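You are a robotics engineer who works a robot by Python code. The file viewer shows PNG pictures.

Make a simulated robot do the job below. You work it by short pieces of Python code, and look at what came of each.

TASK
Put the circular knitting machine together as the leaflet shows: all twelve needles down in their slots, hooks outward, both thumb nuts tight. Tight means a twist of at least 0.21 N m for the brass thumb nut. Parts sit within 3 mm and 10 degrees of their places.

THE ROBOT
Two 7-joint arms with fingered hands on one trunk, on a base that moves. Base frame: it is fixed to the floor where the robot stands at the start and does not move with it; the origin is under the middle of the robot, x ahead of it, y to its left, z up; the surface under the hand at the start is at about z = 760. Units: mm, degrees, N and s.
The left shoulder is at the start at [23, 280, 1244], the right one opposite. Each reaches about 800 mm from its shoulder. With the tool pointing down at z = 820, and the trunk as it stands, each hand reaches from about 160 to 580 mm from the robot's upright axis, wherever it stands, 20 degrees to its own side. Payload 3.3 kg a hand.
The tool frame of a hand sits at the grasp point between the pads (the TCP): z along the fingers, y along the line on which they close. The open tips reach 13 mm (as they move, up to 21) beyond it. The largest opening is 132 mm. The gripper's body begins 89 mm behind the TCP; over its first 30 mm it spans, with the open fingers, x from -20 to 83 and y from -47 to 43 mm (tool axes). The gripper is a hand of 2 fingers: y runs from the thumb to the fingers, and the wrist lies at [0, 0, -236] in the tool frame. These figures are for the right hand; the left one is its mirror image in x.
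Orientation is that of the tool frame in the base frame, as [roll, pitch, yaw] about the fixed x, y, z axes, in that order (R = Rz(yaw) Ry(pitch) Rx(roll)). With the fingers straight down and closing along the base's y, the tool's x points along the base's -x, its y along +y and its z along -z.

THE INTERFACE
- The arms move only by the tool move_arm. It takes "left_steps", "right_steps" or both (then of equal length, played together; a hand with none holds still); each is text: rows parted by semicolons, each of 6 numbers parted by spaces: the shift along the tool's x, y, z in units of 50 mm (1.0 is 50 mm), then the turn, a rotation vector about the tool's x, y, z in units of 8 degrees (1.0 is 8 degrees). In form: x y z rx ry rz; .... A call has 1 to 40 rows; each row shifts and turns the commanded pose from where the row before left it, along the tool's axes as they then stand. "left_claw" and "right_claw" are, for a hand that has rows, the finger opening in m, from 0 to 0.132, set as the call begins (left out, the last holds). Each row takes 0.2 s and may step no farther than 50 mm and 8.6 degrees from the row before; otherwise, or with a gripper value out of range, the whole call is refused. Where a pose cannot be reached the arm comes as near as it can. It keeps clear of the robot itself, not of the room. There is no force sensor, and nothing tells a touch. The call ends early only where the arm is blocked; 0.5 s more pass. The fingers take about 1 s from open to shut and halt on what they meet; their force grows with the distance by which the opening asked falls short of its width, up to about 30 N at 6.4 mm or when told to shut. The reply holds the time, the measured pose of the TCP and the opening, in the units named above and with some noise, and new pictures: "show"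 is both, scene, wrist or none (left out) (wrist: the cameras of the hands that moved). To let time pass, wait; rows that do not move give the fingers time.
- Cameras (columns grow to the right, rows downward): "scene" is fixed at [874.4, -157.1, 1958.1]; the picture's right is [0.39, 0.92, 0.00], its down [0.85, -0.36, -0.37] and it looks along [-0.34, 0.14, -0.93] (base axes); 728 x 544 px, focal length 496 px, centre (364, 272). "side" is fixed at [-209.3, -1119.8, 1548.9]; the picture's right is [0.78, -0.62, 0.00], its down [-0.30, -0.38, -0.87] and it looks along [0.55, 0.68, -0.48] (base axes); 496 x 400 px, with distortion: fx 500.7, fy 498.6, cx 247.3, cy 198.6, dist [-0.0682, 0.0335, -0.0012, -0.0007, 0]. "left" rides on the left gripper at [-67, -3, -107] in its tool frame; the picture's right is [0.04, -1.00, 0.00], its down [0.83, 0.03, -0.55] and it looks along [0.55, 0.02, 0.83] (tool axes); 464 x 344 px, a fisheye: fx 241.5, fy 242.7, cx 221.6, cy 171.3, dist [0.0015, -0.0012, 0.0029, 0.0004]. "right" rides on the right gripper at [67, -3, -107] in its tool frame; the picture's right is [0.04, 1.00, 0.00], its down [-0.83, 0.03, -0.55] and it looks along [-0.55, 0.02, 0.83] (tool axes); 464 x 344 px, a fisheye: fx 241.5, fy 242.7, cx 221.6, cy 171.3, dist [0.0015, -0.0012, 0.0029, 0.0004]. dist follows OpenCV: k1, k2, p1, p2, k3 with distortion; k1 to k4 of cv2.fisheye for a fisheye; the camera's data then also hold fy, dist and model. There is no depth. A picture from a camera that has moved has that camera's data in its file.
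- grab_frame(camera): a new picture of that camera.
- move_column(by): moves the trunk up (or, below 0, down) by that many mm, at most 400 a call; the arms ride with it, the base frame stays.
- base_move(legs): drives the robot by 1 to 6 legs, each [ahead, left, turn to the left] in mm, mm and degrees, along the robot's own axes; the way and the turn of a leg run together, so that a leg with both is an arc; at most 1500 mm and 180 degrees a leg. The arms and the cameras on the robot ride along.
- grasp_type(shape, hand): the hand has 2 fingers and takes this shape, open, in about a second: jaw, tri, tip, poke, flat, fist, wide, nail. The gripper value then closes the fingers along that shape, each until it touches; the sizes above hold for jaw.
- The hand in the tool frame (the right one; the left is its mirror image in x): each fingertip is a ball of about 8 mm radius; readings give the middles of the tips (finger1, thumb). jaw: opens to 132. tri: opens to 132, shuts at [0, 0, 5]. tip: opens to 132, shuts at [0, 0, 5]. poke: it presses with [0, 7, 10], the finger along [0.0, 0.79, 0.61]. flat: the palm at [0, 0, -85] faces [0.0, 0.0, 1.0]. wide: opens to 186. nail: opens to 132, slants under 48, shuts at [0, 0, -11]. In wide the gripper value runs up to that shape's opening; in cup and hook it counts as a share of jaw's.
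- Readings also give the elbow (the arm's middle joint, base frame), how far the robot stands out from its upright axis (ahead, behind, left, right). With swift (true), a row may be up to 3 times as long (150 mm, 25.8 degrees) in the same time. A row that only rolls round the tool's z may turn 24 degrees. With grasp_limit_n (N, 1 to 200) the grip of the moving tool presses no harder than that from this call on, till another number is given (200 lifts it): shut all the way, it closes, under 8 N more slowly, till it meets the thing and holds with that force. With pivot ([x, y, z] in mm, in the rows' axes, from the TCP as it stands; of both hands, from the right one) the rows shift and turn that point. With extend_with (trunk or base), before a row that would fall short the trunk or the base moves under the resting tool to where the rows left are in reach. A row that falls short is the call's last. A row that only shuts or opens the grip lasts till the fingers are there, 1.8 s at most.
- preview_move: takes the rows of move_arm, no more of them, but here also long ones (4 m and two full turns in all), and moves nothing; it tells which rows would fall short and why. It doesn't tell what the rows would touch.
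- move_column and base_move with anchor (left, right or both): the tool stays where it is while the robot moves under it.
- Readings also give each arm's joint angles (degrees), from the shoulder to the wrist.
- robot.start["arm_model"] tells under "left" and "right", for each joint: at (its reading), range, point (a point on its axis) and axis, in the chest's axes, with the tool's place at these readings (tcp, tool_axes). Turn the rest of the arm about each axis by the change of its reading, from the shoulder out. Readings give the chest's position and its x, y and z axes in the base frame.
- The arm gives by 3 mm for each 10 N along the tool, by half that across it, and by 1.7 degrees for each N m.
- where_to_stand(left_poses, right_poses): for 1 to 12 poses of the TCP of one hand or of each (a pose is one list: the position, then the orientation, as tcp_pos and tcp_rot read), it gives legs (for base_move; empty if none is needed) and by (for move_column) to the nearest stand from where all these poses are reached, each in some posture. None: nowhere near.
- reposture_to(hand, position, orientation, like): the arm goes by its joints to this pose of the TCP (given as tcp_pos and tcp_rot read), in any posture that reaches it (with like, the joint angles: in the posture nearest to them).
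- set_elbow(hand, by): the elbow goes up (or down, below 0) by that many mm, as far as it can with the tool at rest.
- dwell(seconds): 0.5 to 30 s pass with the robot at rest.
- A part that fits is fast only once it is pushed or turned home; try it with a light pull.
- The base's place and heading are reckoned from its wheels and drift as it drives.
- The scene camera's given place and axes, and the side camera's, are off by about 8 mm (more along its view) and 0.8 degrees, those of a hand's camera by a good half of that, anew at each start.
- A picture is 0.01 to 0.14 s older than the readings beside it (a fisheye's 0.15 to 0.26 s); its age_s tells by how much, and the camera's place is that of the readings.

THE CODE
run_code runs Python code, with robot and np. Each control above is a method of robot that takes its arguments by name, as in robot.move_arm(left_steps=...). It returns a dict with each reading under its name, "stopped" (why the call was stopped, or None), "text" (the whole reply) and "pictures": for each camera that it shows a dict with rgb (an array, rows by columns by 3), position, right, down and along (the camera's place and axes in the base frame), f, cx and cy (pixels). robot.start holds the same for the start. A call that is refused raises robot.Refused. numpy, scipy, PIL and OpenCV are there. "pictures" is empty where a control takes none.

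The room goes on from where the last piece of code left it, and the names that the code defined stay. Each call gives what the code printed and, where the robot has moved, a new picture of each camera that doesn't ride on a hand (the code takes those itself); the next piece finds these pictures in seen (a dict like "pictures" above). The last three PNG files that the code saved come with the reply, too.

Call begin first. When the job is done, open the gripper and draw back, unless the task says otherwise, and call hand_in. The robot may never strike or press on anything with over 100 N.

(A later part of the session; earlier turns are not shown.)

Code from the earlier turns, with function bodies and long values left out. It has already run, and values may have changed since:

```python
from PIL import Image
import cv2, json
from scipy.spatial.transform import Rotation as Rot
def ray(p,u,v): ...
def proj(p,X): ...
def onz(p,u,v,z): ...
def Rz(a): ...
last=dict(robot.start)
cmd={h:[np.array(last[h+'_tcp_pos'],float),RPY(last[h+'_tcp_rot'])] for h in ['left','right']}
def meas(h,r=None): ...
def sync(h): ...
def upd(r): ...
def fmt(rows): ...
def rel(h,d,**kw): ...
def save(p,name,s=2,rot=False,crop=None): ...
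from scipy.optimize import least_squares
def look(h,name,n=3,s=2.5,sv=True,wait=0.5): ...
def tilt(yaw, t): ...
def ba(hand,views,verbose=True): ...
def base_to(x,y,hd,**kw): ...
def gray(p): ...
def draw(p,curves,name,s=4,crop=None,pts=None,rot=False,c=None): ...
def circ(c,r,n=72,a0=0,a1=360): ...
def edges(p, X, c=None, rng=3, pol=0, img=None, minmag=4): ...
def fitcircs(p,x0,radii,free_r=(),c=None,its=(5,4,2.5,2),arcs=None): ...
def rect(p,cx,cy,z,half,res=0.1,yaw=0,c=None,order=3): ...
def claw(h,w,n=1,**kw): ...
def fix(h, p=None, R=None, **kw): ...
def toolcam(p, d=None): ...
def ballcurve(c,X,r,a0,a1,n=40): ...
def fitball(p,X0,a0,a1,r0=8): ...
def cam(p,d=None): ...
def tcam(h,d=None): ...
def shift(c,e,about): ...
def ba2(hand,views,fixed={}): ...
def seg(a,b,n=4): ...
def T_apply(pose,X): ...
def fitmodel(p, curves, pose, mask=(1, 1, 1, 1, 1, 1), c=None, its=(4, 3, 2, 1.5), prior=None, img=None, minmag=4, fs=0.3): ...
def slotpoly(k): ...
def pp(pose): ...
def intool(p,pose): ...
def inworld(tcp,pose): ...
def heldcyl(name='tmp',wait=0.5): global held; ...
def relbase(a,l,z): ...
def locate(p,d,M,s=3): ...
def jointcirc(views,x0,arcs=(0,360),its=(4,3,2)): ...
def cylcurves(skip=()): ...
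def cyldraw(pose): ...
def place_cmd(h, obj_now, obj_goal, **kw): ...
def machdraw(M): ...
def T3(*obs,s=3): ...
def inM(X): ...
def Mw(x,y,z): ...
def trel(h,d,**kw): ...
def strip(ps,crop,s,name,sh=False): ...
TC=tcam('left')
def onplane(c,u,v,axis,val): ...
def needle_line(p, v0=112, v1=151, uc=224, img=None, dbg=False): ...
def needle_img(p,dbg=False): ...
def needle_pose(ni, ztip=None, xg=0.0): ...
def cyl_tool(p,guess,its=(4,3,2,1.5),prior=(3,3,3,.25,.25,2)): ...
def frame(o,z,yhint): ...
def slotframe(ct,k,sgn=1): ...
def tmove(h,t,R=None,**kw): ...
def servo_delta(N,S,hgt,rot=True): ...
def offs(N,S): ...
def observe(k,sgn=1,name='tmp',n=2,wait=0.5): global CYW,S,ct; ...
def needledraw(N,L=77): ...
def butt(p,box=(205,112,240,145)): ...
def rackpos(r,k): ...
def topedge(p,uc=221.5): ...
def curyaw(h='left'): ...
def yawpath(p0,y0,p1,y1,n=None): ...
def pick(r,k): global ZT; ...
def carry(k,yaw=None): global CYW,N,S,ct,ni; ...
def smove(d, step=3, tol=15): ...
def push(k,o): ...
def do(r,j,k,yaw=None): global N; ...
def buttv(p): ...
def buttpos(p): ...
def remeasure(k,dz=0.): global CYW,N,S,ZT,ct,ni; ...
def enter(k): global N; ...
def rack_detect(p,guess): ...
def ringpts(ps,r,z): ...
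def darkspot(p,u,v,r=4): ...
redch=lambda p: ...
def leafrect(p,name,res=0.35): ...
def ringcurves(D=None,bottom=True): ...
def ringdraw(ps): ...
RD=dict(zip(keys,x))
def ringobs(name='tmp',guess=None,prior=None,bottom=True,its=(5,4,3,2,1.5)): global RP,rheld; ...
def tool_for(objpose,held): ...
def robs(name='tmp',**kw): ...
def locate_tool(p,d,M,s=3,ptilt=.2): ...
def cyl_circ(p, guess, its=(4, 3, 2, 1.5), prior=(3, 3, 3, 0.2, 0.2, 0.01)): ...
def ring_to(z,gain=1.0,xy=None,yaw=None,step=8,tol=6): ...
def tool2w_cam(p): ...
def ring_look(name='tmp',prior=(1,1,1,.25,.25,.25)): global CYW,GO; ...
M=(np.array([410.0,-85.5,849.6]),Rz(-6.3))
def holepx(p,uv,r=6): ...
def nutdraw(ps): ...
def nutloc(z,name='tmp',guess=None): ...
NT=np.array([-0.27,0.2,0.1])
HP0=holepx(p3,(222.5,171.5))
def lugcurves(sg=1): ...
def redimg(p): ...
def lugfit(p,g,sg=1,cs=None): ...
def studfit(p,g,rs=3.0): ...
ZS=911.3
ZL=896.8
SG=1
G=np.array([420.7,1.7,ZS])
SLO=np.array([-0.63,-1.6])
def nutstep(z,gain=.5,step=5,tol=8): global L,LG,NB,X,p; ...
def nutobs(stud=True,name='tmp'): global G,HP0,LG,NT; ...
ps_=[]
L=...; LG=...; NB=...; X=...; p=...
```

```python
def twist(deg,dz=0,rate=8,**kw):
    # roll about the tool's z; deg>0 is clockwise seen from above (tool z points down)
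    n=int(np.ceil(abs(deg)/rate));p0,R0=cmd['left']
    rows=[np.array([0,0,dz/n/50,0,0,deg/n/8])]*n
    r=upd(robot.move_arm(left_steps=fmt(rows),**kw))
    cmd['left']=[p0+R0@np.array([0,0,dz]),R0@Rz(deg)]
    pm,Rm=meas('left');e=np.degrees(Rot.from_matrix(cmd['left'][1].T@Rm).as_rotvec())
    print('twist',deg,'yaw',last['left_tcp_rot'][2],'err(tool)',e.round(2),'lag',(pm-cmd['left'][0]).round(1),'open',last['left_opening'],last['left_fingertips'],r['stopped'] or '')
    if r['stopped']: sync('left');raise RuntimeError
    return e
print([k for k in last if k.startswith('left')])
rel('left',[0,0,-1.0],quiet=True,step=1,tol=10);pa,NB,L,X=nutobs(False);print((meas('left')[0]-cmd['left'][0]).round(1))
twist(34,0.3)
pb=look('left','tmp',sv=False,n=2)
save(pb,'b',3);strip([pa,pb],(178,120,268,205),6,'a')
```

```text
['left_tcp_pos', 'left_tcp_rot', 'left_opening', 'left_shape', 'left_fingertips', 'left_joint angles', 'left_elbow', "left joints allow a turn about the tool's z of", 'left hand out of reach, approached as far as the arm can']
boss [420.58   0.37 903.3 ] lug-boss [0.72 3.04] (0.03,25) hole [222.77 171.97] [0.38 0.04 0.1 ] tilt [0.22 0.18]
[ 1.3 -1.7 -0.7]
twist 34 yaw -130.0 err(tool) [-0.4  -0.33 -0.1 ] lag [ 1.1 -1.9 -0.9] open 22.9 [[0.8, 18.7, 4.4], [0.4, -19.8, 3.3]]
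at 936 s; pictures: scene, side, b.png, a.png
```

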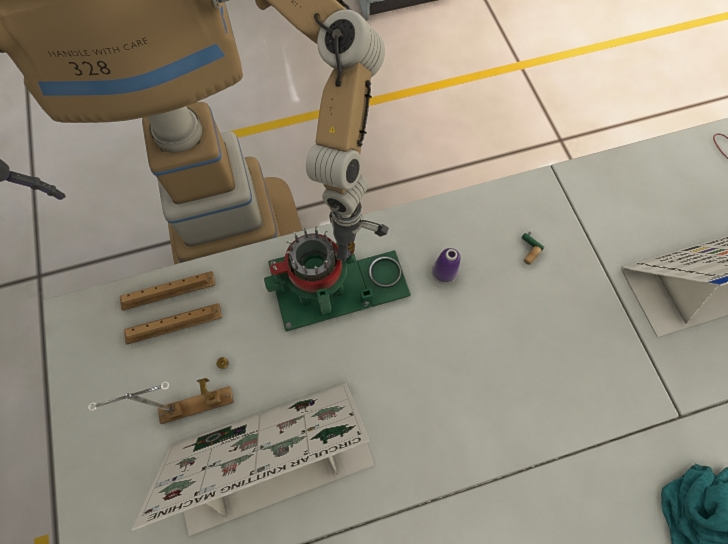

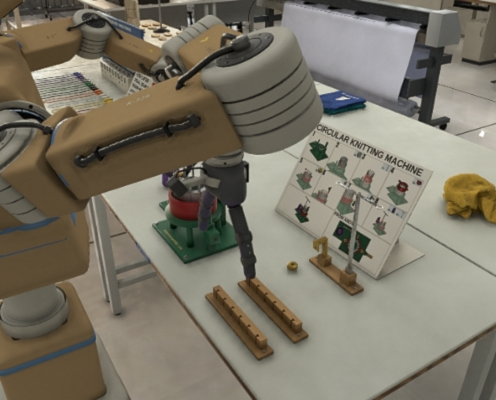

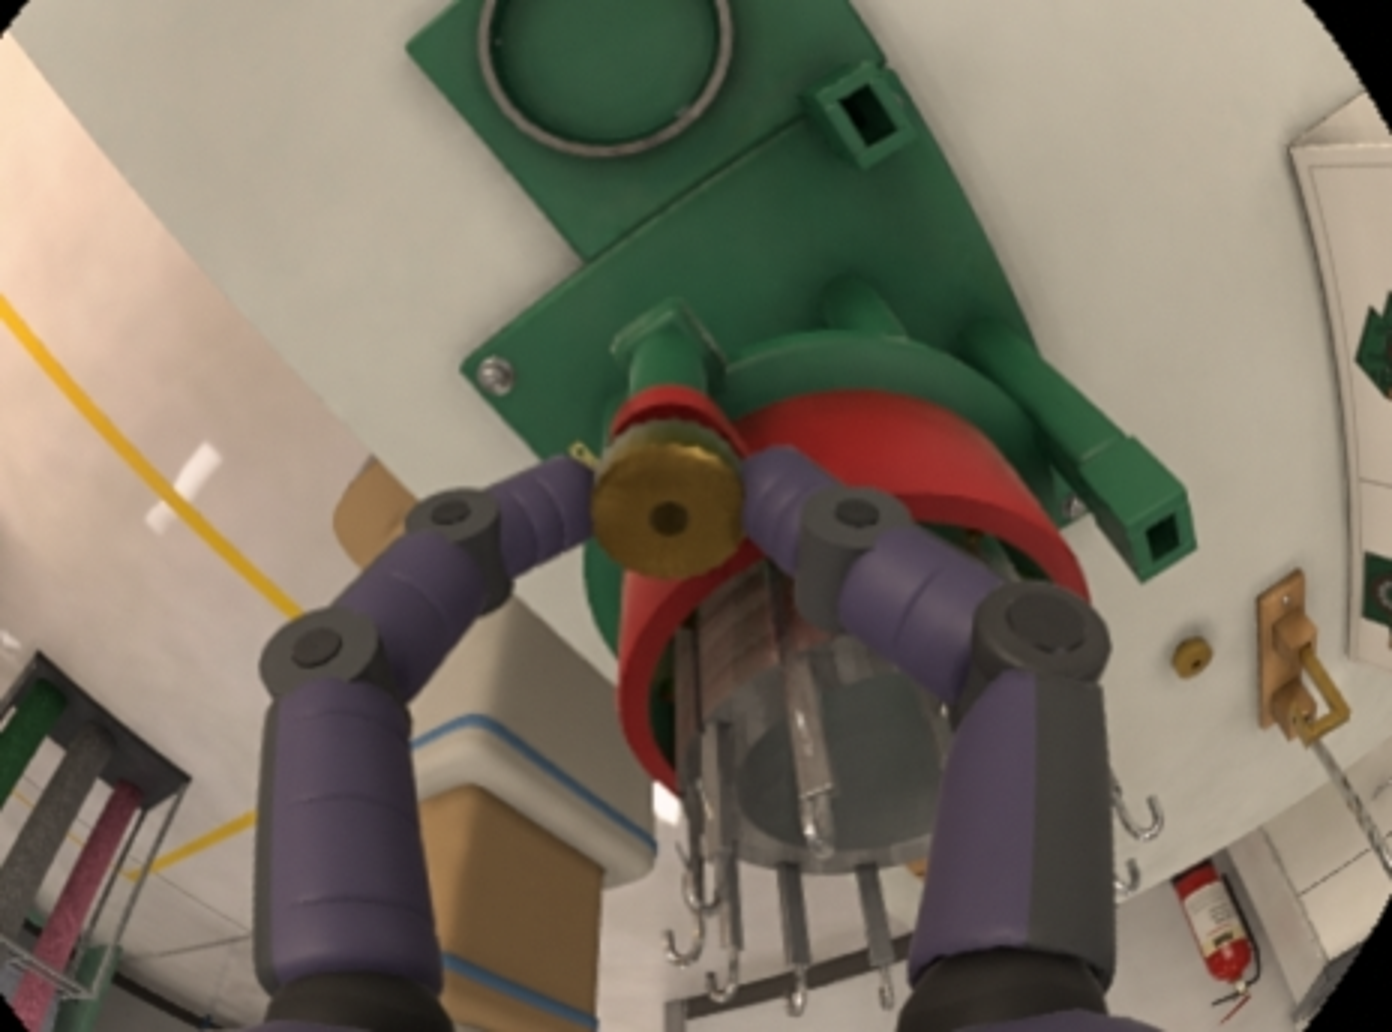

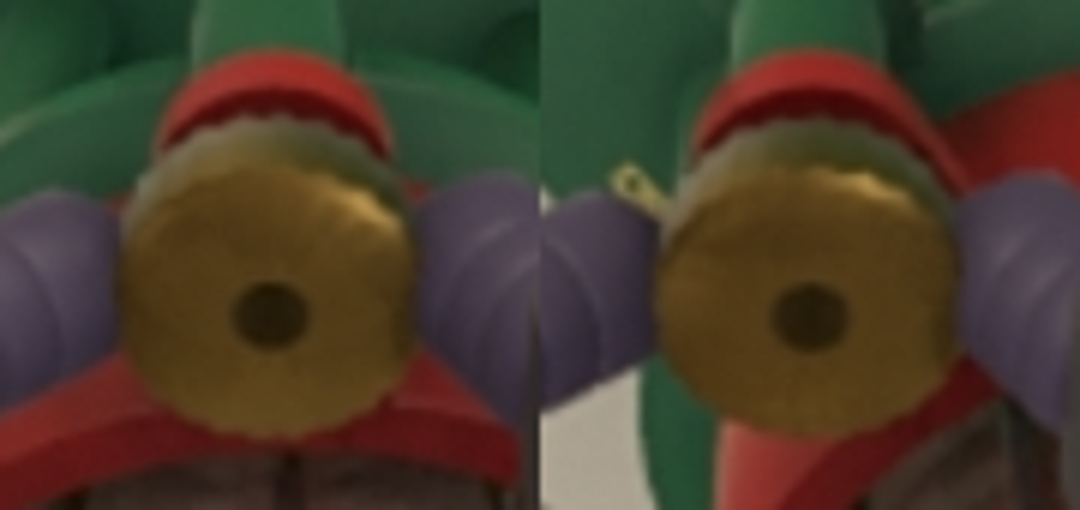

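```python
def ngap(p):
    # nut top height over the lug's lower edge, from this picture alone (nut taken as coaxial with the stud)
    global HP0
    pm,Rm=p['tcp'];c=tool2w_cam(p)
    az=np.degrees(np.arctan2(*(-Rm[:2,0])[::-1]))-np.degrees(np.arctan2(M[1][1,0],M[1][0,0]))
    a=(az-90*SG+180)%360-180
    cs=[(circ([0,0,0],RD['LE'],24,90*SG+a*.6-48,90*SG+a*.6+48),0)]
    L,e,n=lugfit(p,LG,SG,cs)
    HP0=holepx(p,HP0);HP0=holepx(p,HP0)
    S=L[:2]+SLO;o,d=ray(c,*HP0);t=((S-o[:2])@d[:2])/(d[:2]@d[:2]);X=o+t*d
    Xt=Rm.T@(X-pm)
    return X[2],Xt,L,np.linalg.norm(X[:2]-S)
LG=np.array([421.3,3.3,ZL])
print(ngap(pa),ngap(pb))
claw('left',36,2)
pc=look('left','tmp',sv=False,n=2);print(ngap(pc))
twist(-34);pd=look('left','tmp',sv=False,n=2);print(ngap(pd))
twist(-34);pe=look('left','tmp',sv=False,n=2);print(ngap(pe))
strip([pc,pd,pe],(178,120,268,205),5,'a');save(pe,'b',3)
```

```text
(np.float64(921.5361699446734), array([-1.11, -0.01, -2.13]), array([421.27,   3.41, 896.8 ]), np.float64(0.07499541667692387)) (np.float64(921.8475329365504), array([-1.39,  0.06, -2.95]), array([422.53,   2.7 , 896.8 ]), np.float64(0.7427214925155134))
open 36.7 [[-0.3, 25.5, 5.1], [1.0, -25.7, 3.9]]  
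(np.float64(922.742698116219), array([-0.34, -0.53, -3.64]), array([422.39,   2.82, 896.8 ]), np.float64(0.7371879256386036))
twist -34 yaw -95.8 err(tool) [-0.24 -0.49 -0.3 ] lag [ 1.7 -0.4 -1.1] open 37.0 [[-0.3, 25.5, 5.1], [1.0, -25.7, 3.9]] 
(np.float64(921.6398158424979), array([-0.31,  0.38, -3.74]), array([421.25,   3.23, 896.8 ]), np.float64(0.07626741859644974))
twist -34 yaw -62.1 err(tool) [ 0.03 -0.31  0.  ] lag [ 1.8 -1.2 -2. ] open 37.0 [[-0.3, 25.5, 5.1], [1.0, -25.7, 3.9]] 
(np.float64(921.9877413179208), array([-1.34,  0.96, -4.09]), array([419.72,   3.25, 896.8 ]), np.float64(0.6867058744124512))
at 941 s; pictures: scene, side, a.png, b.png
```

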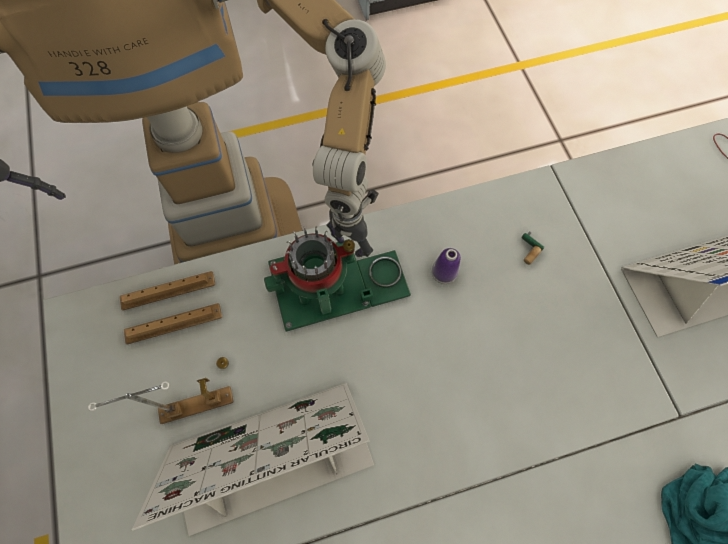

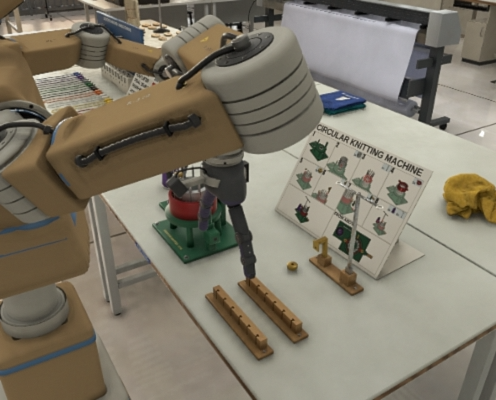

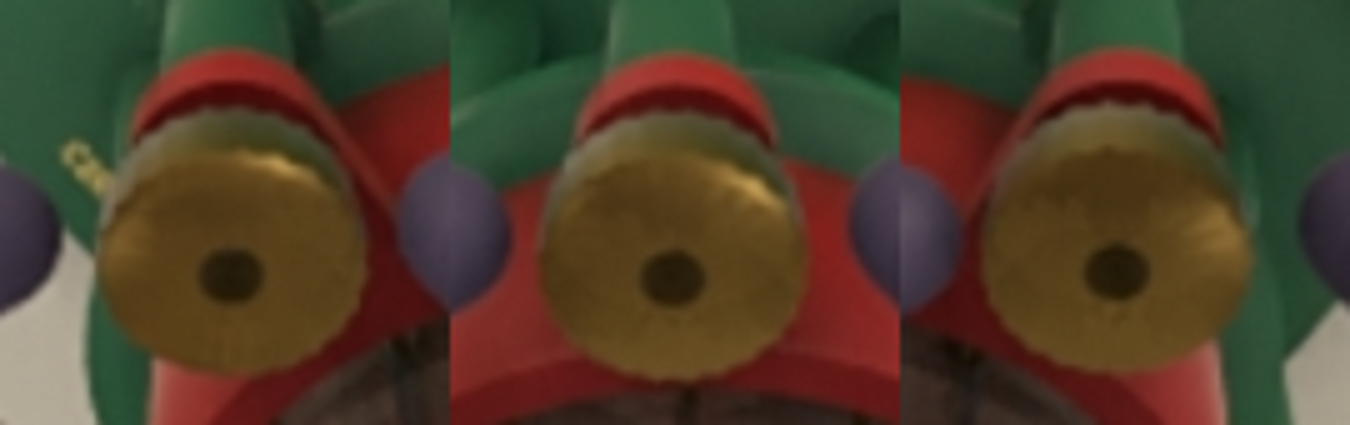

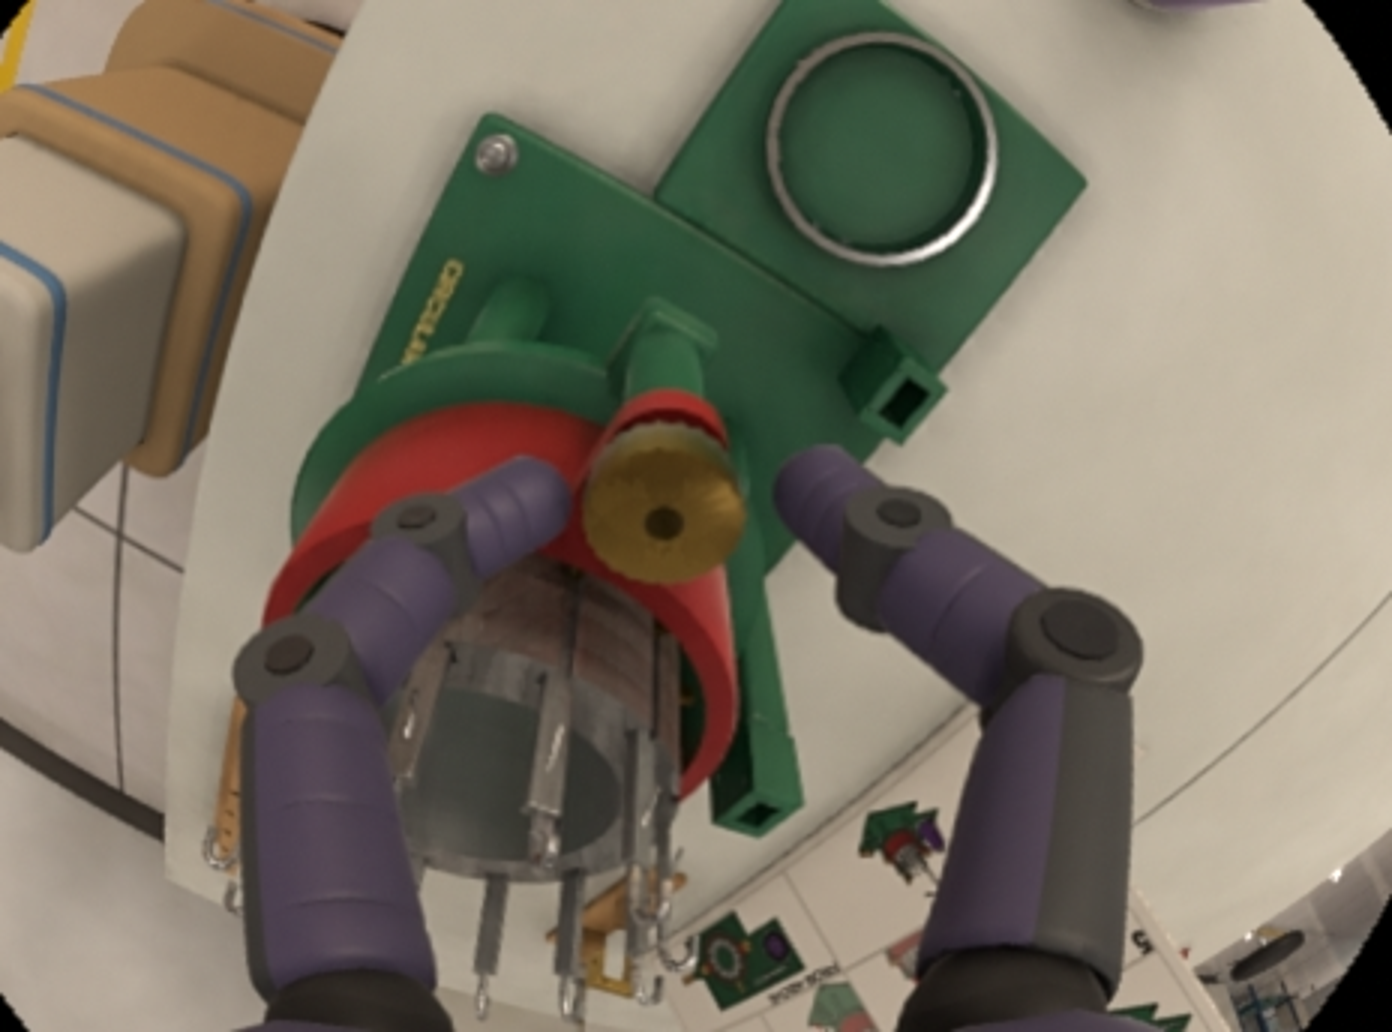

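```python
rel('left',[0,0,2.0],quiet=True)
def stroke(F=15,ang=68,dz=0.4,log=None):
    pa=look('left','tmp',sv=False,n=2,wait=0.5);z,Xt,L,mis=ngap(pa)
    print('START top %.2f tool %s hole %s'%(z,Xt.round(2),HP0.round(2)))
    claw('left',0,1,grasp_limit_n=F)
    twist(ang,dz)
    pb=look('left','tmp',sv=False,n=2);yb=last['left_tcp_rot'][2]
    claw('left',36,2)
    pc=look('left','tmp',sv=False,n=2);yc=last['left_tcp_rot'][2]
    print('   yaw loaded/free',yb,yc)
    twist(-ang,-dz,rate=17)
    return pa,pb,pc
S_=[stroke() for i in range(3)]
save(np.vstack([np.hstack([q['rgb'][120:205,168:278] for q in s]) for s in S_]),'a',4)
```

```text
START top 922.34 tool [-1.32  0.32 -2.15] hole [222.11 171.66]
open 23.9 [[-0.6, 19.0, 5.4], [-0.5, -18.8, 3.7]]  
twist 68 yaw -130.3 err(tool) [-0.5  -0.33  0.2 ] lag [ 1.2 -0.9 -1.5] open 23.5 [[-0.6, 19.0, 5.4], [-0.5, -18.8, 3.7]] 
open 35.8 [[-0.5, 26.1, 5.9], [-0.1, -26.3, 4.3]]  
   yaw loaded/free -130.1 -130.1
twist -68 yaw -62.0 err(tool) [-0.07 -0.51 -0.1 ] lag [ 2.  -1.2 -1.1] open 35.5 [[-0.5, 26.1, 5.9], [-0.1, -26.3, 4.3]] 
START top 922.21 tool [-0.87  0.52 -1.51] hole [221.75 171.71]
open 23.5 [[0.3, 19.0, 4.3], [-0.3, -18.7, 4.0]]  
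twist 68 yaw -130.3 err(tool) [-0.3  -0.13  0.2 ] lag [ 0.9 -0.8 -0.7] open 21.9 [[0.3, 19.0, 4.3], [-0.3, -18.7, 4.0]] 
open 35.1 [[-0.3, 26.4, 5.6], [0.3, -27.0, 4.8]]  
   yaw loaded/free -130.2 -130.2
twist -68 yaw -61.8 err(tool) [-0.07 -0.31 -0.3 ] lag [ 1.2 -0.2 -0.7] open 35.2 [[-0.3, 26.4, 5.6], [0.3, -27.0, 4.8]] 
START top 922.13 tool [-1.04  0.53 -0.54] hole [221.72 170.37]
open 23.7 [[0.0, 19.3, 4.6], [0.0, -18.5, 3.8]]  
twist 68 yaw -130.3 err(tool) [-0.4  -0.03  0.2 ] lag [ 1.4 -2.1 -0.9] open 22.5 [[1.0, 18.5, 4.6], [0.0, -18.5, 3.8]] 
open 36.0 [[-0.4, 25.6, 6.3], [0.1, -27.5, 5.5]]  
   yaw loaded/free -130.1 -130.1
twist -68 yaw -62.0 err(tool) [ 0.03 -0.41 -0.1 ] lag [ 1.7 -0.4  1.3] open 36.0 [[-0.4, 25.6, 6.3], [0.1, -27.5, 5.5]]
at 965 s; pictures: scene, side, a.png
```

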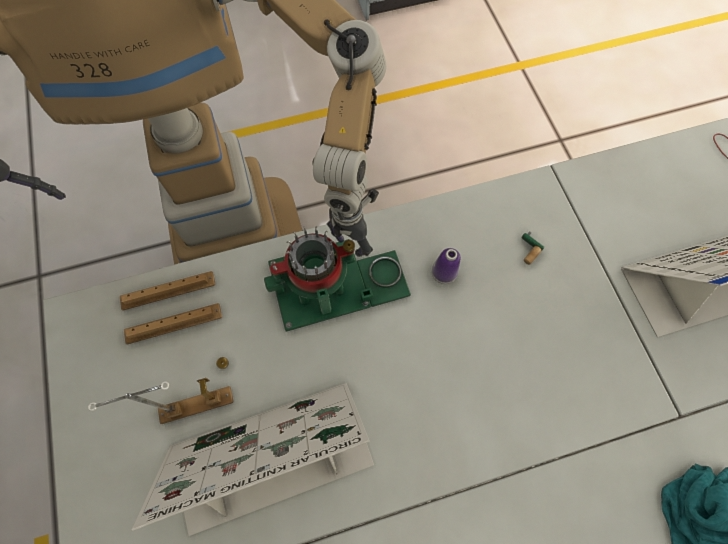

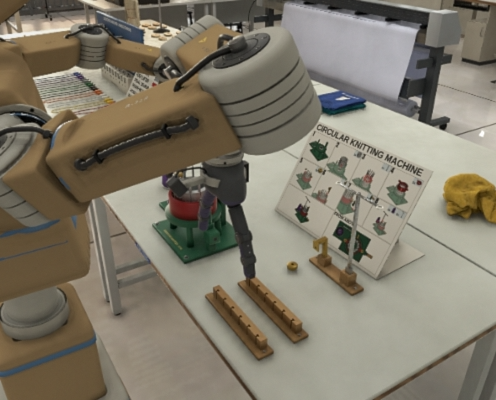

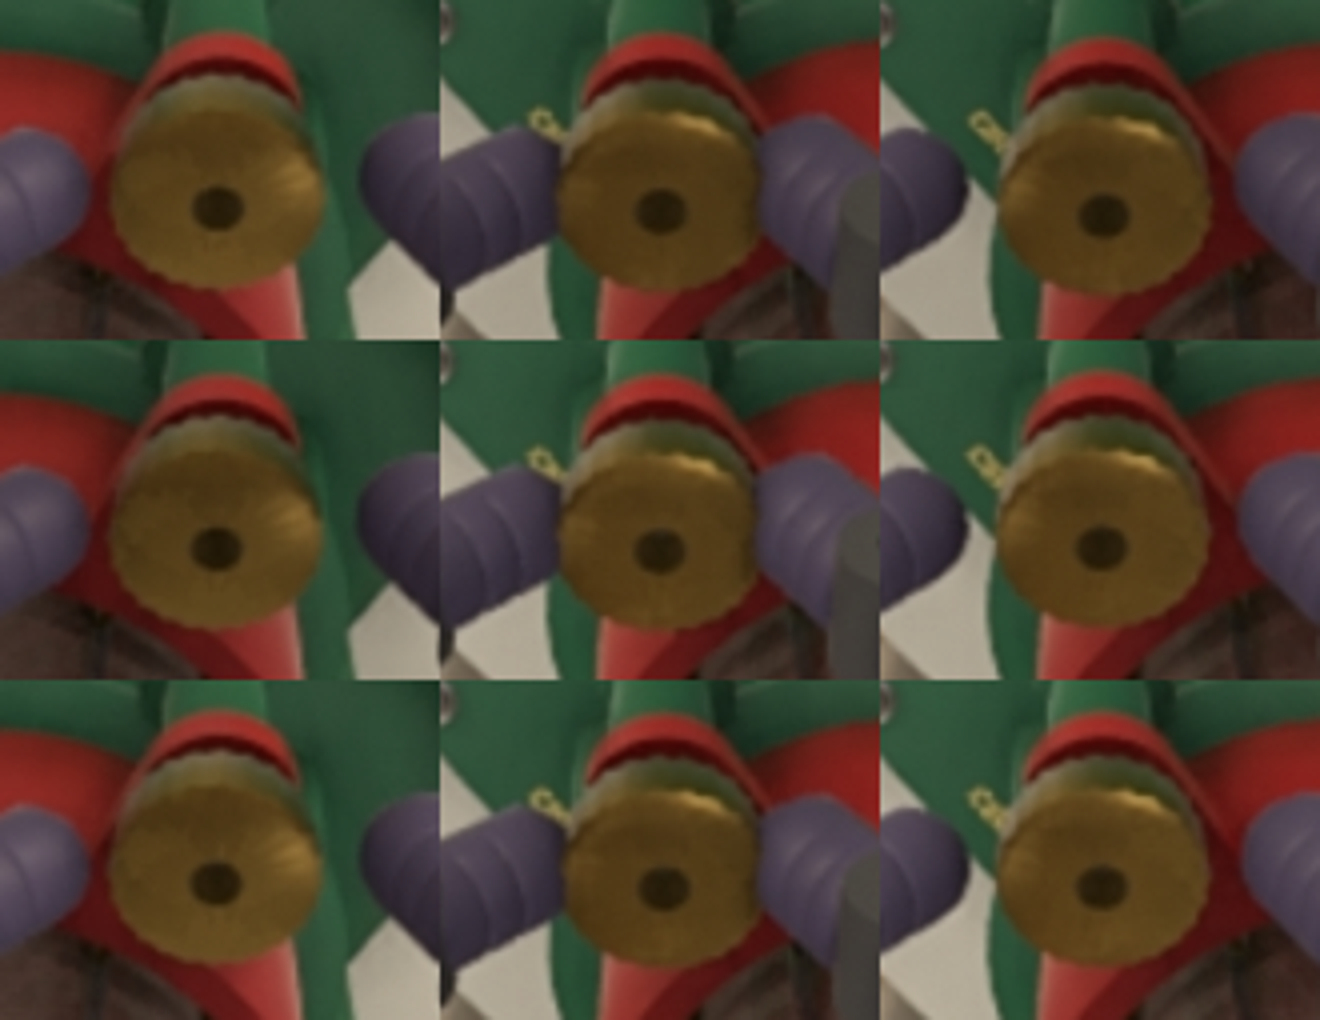

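```python
def raysT(uv): return np.array([ray(TC,u,v)[1] for u,v in uv])
def imrot(pa,pb):
    # rotation of the hand about its z from picture pa to pb (deg), from the background
    ga=cv2.cvtColor(pa['rgb'],cv2.COLOR_RGB2GRAY);gb=cv2.cvtColor(pb['rgb'],cv2.COLOR_RGB2GRAY)
    gb=np.clip(gb*(ga.mean()/gb.mean()),0,255).astype(np.uint8)
    m=np.full(ga.shape,255,np.uint8);m[125:344,60:395]=0
    yy,xx=np.mgrid[:344,:464];m[np.hypot(xx-221.6,yy-171.3)>245]=0;m[:6]=0;m[-6:]=0;m[:,:6]=0;m[:,-6:]=0
    P=cv2.goodFeaturesToTrack(ga,200,0.01,6,mask=m)
    Q,st,er=cv2.calcOpticalFlowPyrLK(ga,gb,P,None,winSize=(15,15),maxLevel=1,criteria=(3,50,0.001))
    ok=st.ravel()==1;P=P[ok,0];Q=Q[ok,0]
    pm,Rm=pa['tcp'];o=TC['position'];d=raysT(P);dw=d@Rm.T;ow=pm+Rm@o
    t=np.where(dw[:,2]<-0.05,(770-ow[2])/np.minimum(dw[:,2],-.05),3000);Xw=ow+dw*t[:,None]
    off=(Xw-M[0])@M[1][:,0]<-150;t=np.where(off&(dw[:,2]<-.05),(0-ow[2])/np.minimum(dw[:,2],-.05),t)
    X=o+d*t[:,None]
    f=lambda x:(proj(TC,(X-x[:3])@Rot.from_rotvec(np.radians(x[3:])).as_matrix())-Q).ravel()
    s=least_squares(f,np.zeros(6),loss='cauchy',f_scale=.15)
    return s.x,np.median(np.abs(s.fun)),len(P)
for s in S_: print(imrot(s[1],s[2]))
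def stroke(F=15,ang=68,dz=0.4):
    pa=look('left','tmp',sv=False,n=2,wait=0.5);z,Xt,L,mis=ngap(pa)
    print('START top %.2f tool %s hole %s'%(z,Xt.round(2),HP0.round(2)))
    upd(robot.move_arm(left_steps=fmt([np.zeros(6)]),left_claw=0,grasp_limit_n=F))
    e=twist(ang,dz)
    pb=look('left','tmp',sv=False,n=2);yb=last['left_tcp_rot'][2]
    upd(robot.move_arm(left_steps=fmt([np.zeros(6)]*2),left_claw=0.036))
    pc=look('left','tmp',sv=False,n=2);yc=last['left_tcp_rot'][2]
    x,e2,n=imrot(pb,pc)
    print('   yaw loaded/free',yb,yc,'spring-back',x.round(2),round(e2,2),n)
    with contextlib.redirect_stdout(io.StringIO()): twist(-ang,-dz+0.15,rate=17)
    S_.append((pa,pb,pc));return x[5],yb-yc
import contextlib,io
for i in range(6):
    a,b=stroke()
    if a>0.2 and b>0.15: break
```

```text
(array([-0.91,  0.42, -0.11,  0.04, -0.03, -0.04]), np.float64(0.04874555156911242), 124)
(array([ 0.67,  0.29,  0.12,  0.04, -0.03, -0.02]), np.float64(0.05279909586181475), 102)
(array([ 0.16, -0.31, -0.05, -0.  ,  0.01, -0.04]), np.float64(0.02735196372894677), 92)
START top 922.12 tool [-0.65  0.35  0.58] hole [222.11 169.8 ]
twist 68 yaw -130.0 err(tool) [-0.2  -0.03 -0.1 ] lag [ 1.5 -1.2 -0.1] open 23.0 [[-0.4, 19.4, 4.9], [0.0, -20.1, 3.9]] 
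   yaw loaded/free -130.0 -130.1 spring-back [ 0.14  0.07 -1.11  0.03 -0.01  0.03] 0.04 94
START top 921.46 tool [-1.4   0.12  0.14] hole [222.49 169.03]
twist 68 yaw -130.0 err(tool) [-0.3  -0.13 -0.1 ] lag [ 1.6 -1.1 -0.6] open 23.2 [[0.5, 19.8, 4.5], [-0.5, -17.9, 4.8]] 
   yaw loaded/free -130.2 -130.4 spring-back [ 0.05 -0.07 -0.02 -0.06  0.05  0.52] 0.06 97
at 981 s; pictures: scene, side
```

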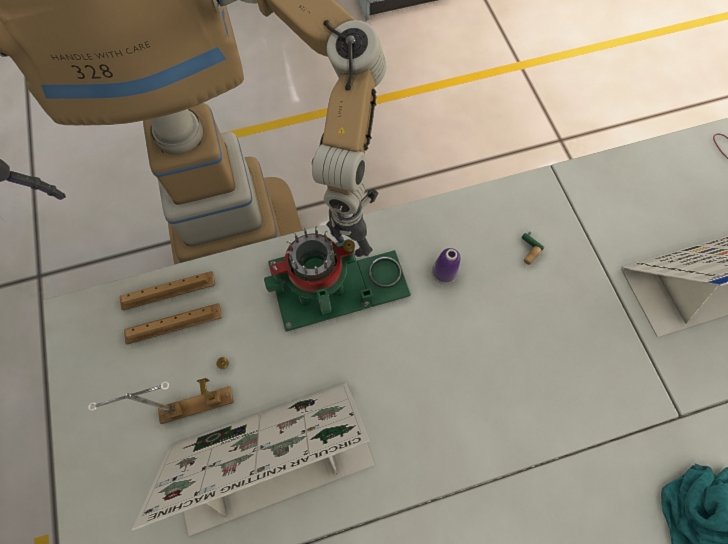

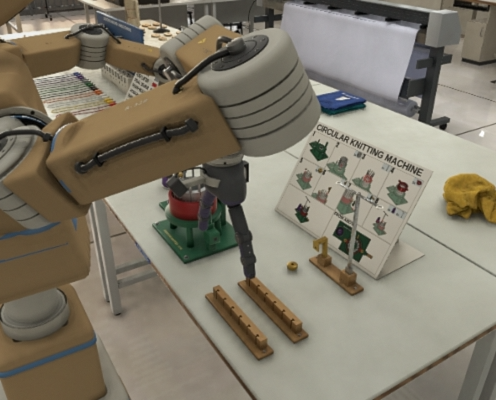

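```python
stroke(15,ang=68,dz=0.3)
save(np.vstack([np.hstack([q['rgb'][120:205,158:288] for q in s]) for s in S_[-3:]]),'a',3.5)
```

```text
START top 920.95 tool [-2.02  0.01  0.05] hole [222.66 168.11]
twist 68 yaw -130.4 err(tool) [-0.4   0.07  0.3 ] lag [ 1.6 -1.   1. ] open 22.2 [[-0.3, 18.8, 4.4], [-0.5, -20.1, 4.5]] 
   yaw loaded/free -130.3 -130.3 spring-back [-0.29 -0.21 -0.34  0.05 -0.01 -0.03] 0.04 91
at 988 s; pictures: scene, side, a.png
```

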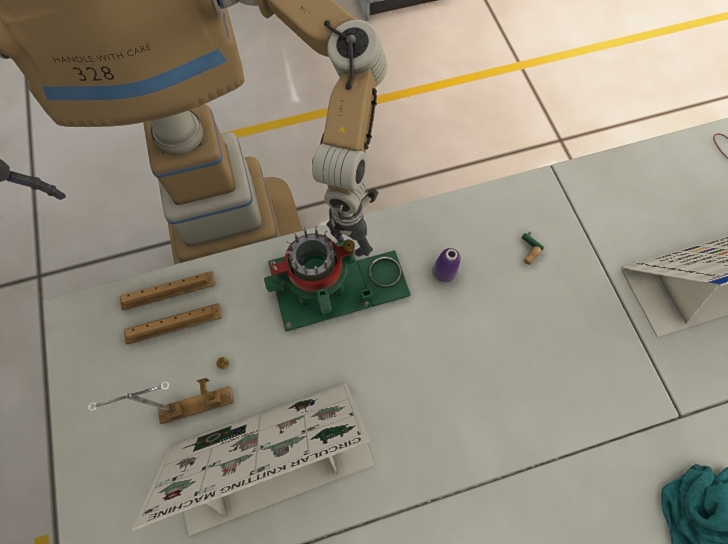

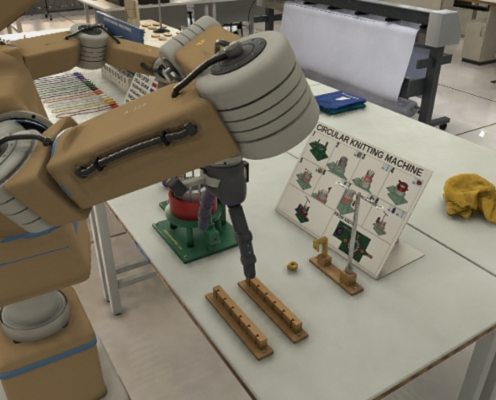

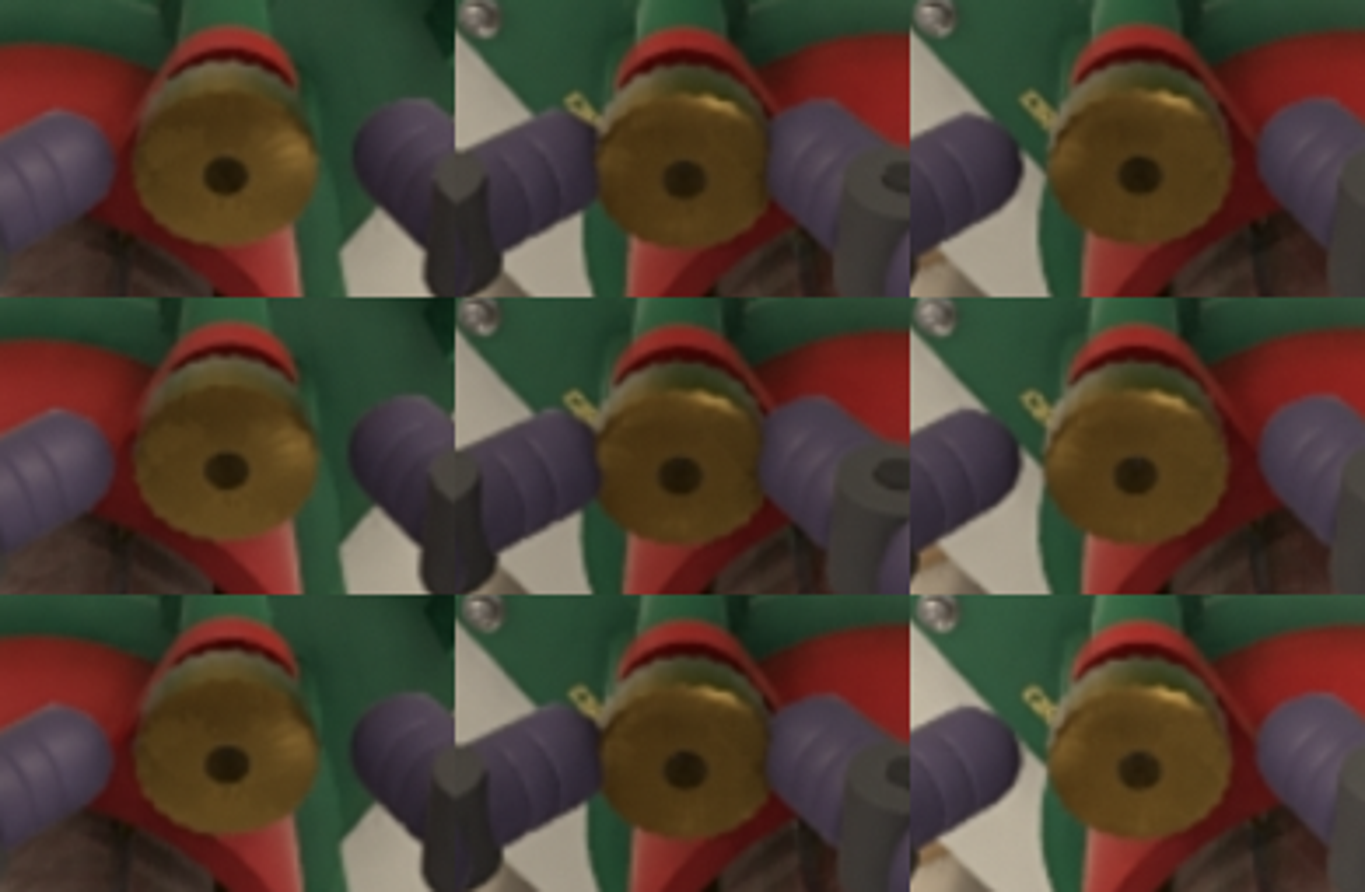

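```python
rel('left',[0,0,-1.0],quiet=True)
for i in range(5):
    a,b=stroke(15,dz=0.4)
save(np.vstack([np.hstack([q['rgb'][120:205,158:288] for q in s]) for s in S_[-3:]]),'a',3.5)
```

```text
START top 921.20 tool [-1.02  0.37  0.7 ] hole [222.03 169.07]
twist 68 yaw -130.4 err(tool) [-0.4  -0.13  0.3 ] lag [ 0.8 -0.5  1.4] open 22.2 [[0.4, 18.7, 5.2], [0.2, -19.4, 4.0]] 
   yaw loaded/free -130.1 -130.1 spring-back [ 0.13  0.04 -0.36 -0.03 -0.   -0.08] 0.04 106
START top 921.22 tool [-0.17  0.68  0.98] hole [221.51 170.16]
twist 68 yaw -130.6 err(tool) [-0.4  -0.02  0.5 ] lag [ 0.9 -0.7  2. ] open 22.9 [[0.3, 19.6, 5.5], [0.1, -18.6, 3.8]] 
   yaw loaded/free -130.5 -130.5 spring-back [ 0.19  0.24 -0.49 -0.04 -0.   -0.03] 0.03 94
START top 921.07 tool [-0.91  0.61  1.73] hole [221.57 168.18]
twist 68 yaw -130.5 err(tool) [-0.3  -0.22  0.4 ] lag [ 1.5 -0.6  2. ] open 23.6 [[-0.7, 19.1, 5.2], [-0.2, -19.6, 3.7]] 
   yaw loaded/free -130.6 -130.6 spring-back [ 0.3   0.05 -0.8  -0.06 -0.   -0.04] 0.05 96
START top 921.08 tool [-0.92  0.27  1.22] hole [222.24 168.66]
twist 68 yaw -130.3 err(tool) [-0.   -0.23  0.2 ] lag [ 1.8 -1.4  3.1] open 24.6 [[0.3, 19.1, 3.7], [0.0, -19.0, 3.5]] 
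   yaw loaded/free -130.4 -130.4 spring-back [-0.64  0.16  0.09 -0.01  0.03 -0.03] 0.03 92
START top 921.34 tool [-0.56  0.64  2.25] hole [221.56 168.2 ]
twist 68 yaw -130.4 err(tool) [-0.3  -0.43  0.3 ] lag [ 1.5 -1.2  3. ] open 22.8 [[0.5, 19.2, 5.7], [0.4, -18.8, 3.5]] 
   yaw loaded/free -130.3 -130.3 spring-back [ 0.29  0.44 -0.49 -0.04  0.02 -0.04] 0.04 89
at 1026 s; pictures: scene, side, a.png
```

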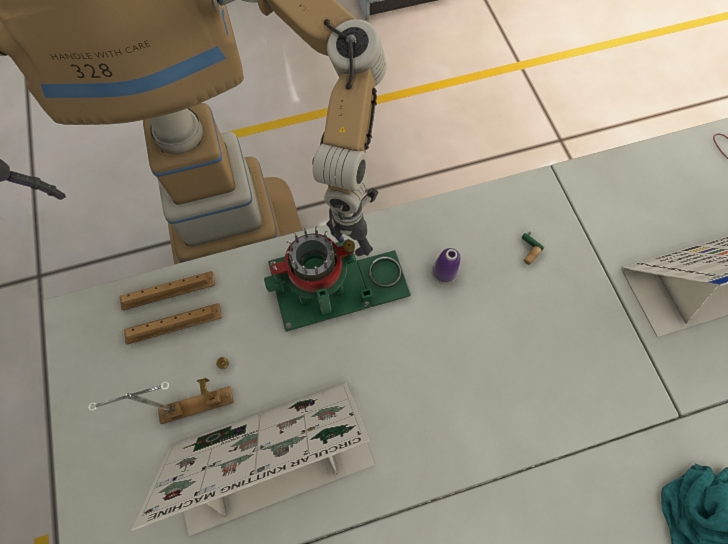

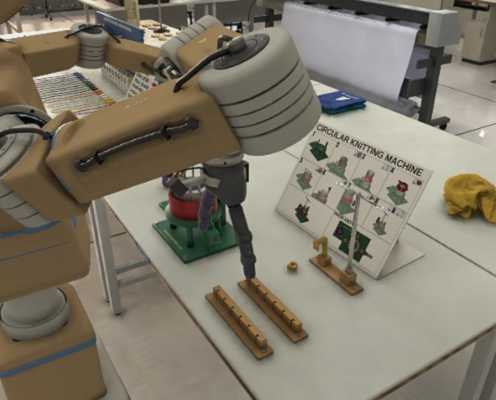

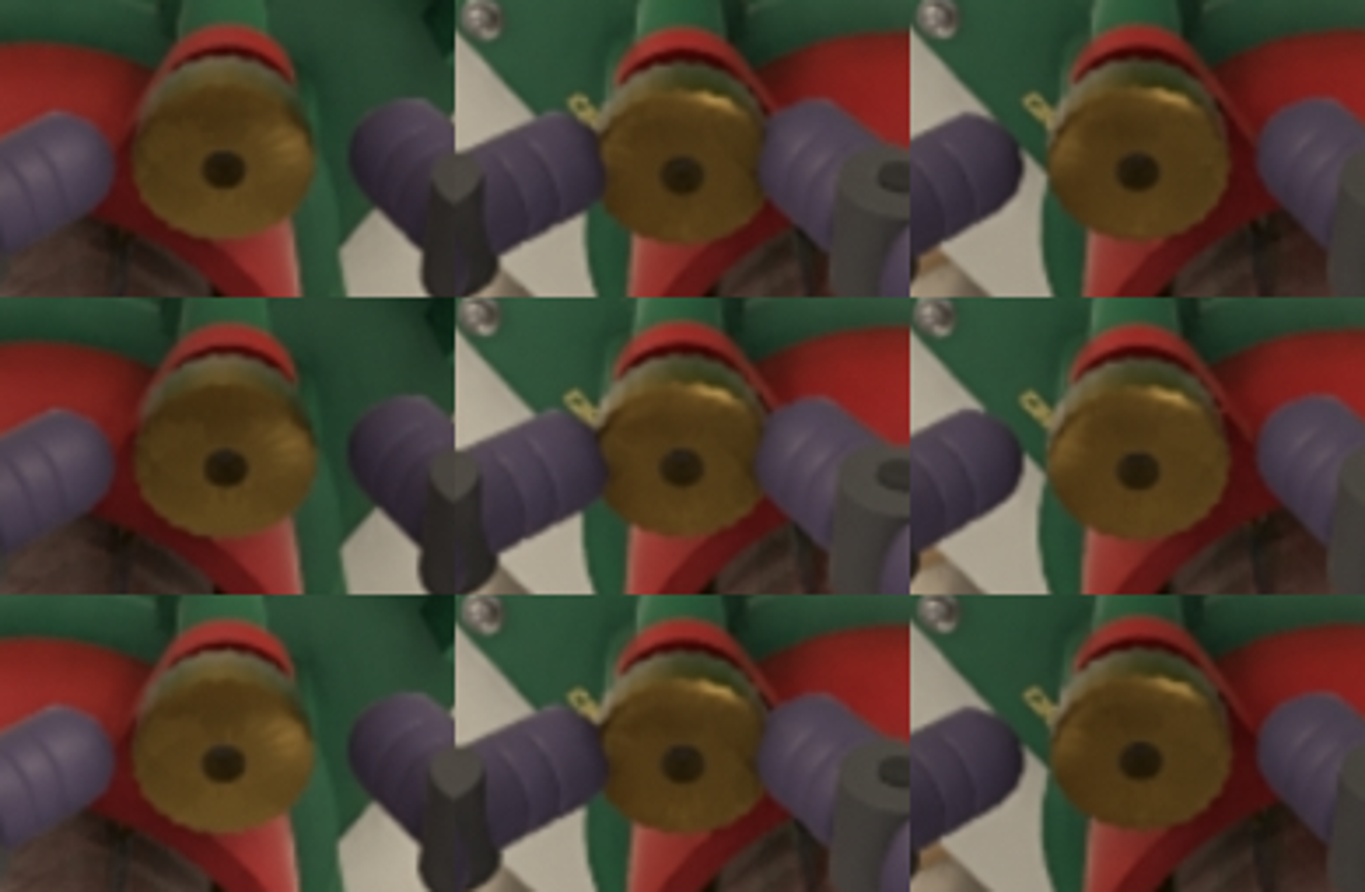

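```python
def nutface(p,hp,zt=0.5,R=15,res=10,world=True):
    h=holepx(p,hp);h=holepx(p,h);C=onz(TC,*h,zt)
    pm,Rm=p['tcp'];n=int(R*res);yy,xx=np.mgrid[-n:n+1,-n:n+1]/res
    D=np.c_[xx.ravel(),-yy.ravel(),0*xx.ravel()]
    X=C+(D@Rm if world else np.c_[-D[:,1],-D[:,0],D[:,2]])
    uv=proj(TC,X).astype(np.float32).reshape(2*n+1,2*n+1,2)
    return cv2.remap(p['rgb'].astype(np.float32),uv[...,0],uv[...,1],cv2.INTER_CUBIC)
def enh(f,s=25,k=9):
    g=f[...,:2].mean(2);g=g/cv2.GaussianBlur(g,(0,0),s);return np.clip(128+(g-1)*128*k,0,255).astype(np.uint8)
F_=[nutface(s[0],(222,170)) for s in S_]
print(len(F_))
ims=[enh(f,12) for f in F_];ims+=[ims[0]*0]*(12-len(ims))
Image.fromarray(np.vstack([np.hstack(ims[i*4:i*4+4]) for i in range(3)])).save('a.png')
```

```text
11
at 1026 s; pictures: a.png
```

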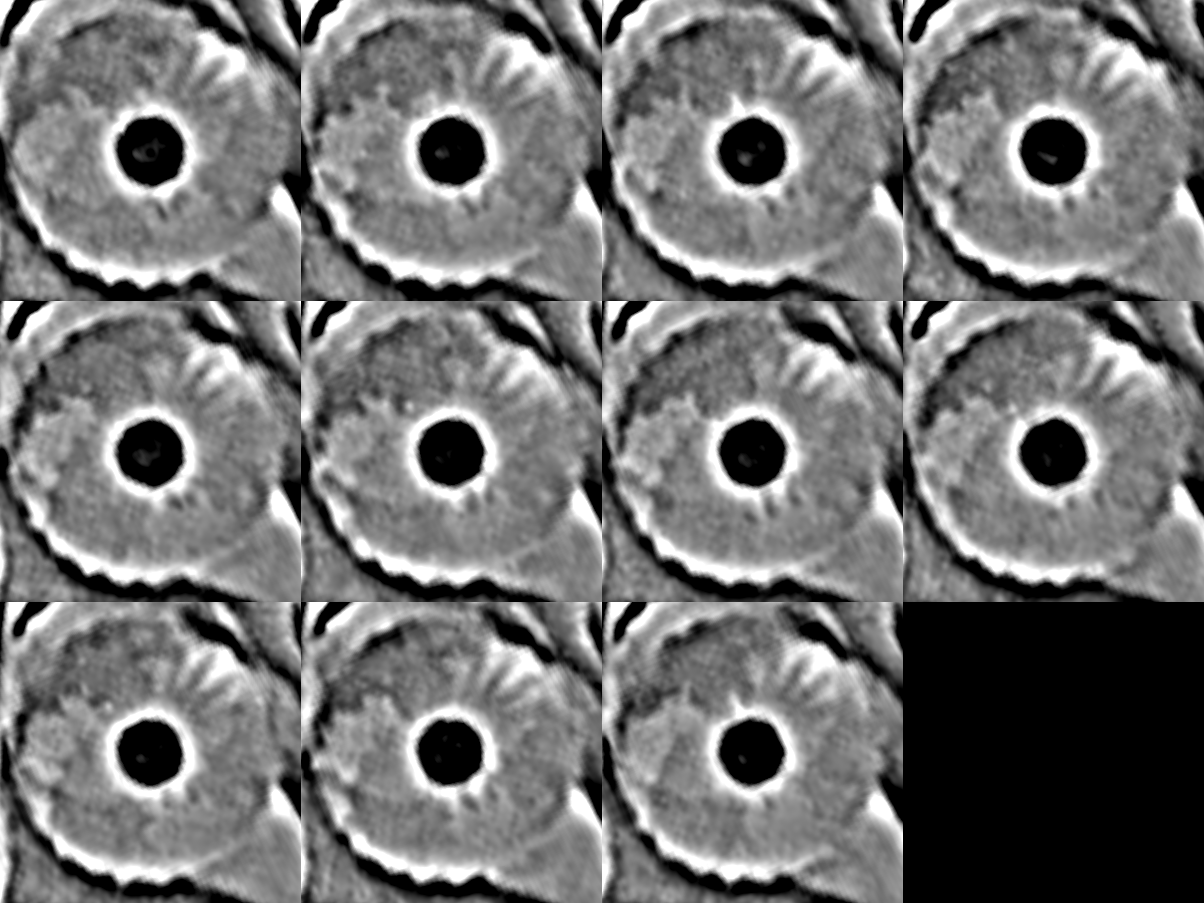

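```python
def rim(p,hp,a0=-60,a1=60,zt=0.5):
    # rim radius against angle on the far side; angle is counted in the tool frame from +x
    h=holepx(p,hp);h=holepx(p,h);C=onz(TC,*h,zt)
    a=np.arange(a0,a1+.1,1.0);rr=np.arange(11.5,16.5,.05)
    X=C+np.stack([np.cos(np.radians(a))[:,None]*rr,np.sin(np.radians(a))[:,None]*rr,0*a[:,None]*rr+0.5],-1)
    uv=proj(TC,X.reshape(-1,3)).astype(np.float32).reshape(len(a),len(rr),2)
    im=cv2.remap(p['rgb'].astype(np.float32),uv[...,0],uv[...,1],cv2.INTER_CUBIC)
    ins=im[:,:15].mean(1,keepdims=True);out=im[:,-15:].mean(1,keepdims=True);d=out-ins
    w=np.clip(((im-ins)*d).sum(2)/(d*d).sum(2),0,1)
    return a,rr[-1]-w.sum(1)*.05
def teeth(p,hp,N,**kw):
    a,r=rim(p,hp,**kw);r=r-np.polyval(np.polyfit(a,r,4),a)
    z=(r*np.exp(1j*N*np.radians(a))).mean()*2;return abs(z),np.degrees(np.angle(z))/N
for N in (18,20,22,24,26,28,30,32,36,40):
    print(N,np.mean([teeth(s[j],(222,170),N)[0] for s in S_ for j in (0,2)]).round(3))
```

```text
18 0.092
20 0.078
22 0.143
24 0.093
26 0.087
28 0.053
30 0.106
32 0.101
36 0.067
40 0.076
at 1026 s; pictures: none, as the robot has not moved
```

```python
W=np.full((40*len(S_)*1+40*6,1300,3),255,np.uint8)
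W=np.full((80*len(S_),1300,3),255,np.uint8)
for i,s in enumerate(S_):
    for j,x0 in ((0,0),(2,650)):
        a,r=rim(s[j],(222,170));r=r-np.polyval(np.polyfit(a,r,4),a)
        cv2.polylines(W,[np.c_[x0+10+(a+60)*5,80*i+40-r*90].astype(np.int32)],False,(0,0,0),1,cv2.LINE_AA)
for x in range(0,121,10):
    for x0 in (0,650): W[::4,x0+10+x*5]=(255,0,0)
Image.fromarray(W).save('a.png')
save(S_[-1][0],'b',14,crop=(188,130,258,200))
```

```text
at 1026 s; pictures: a.png, b.png
```

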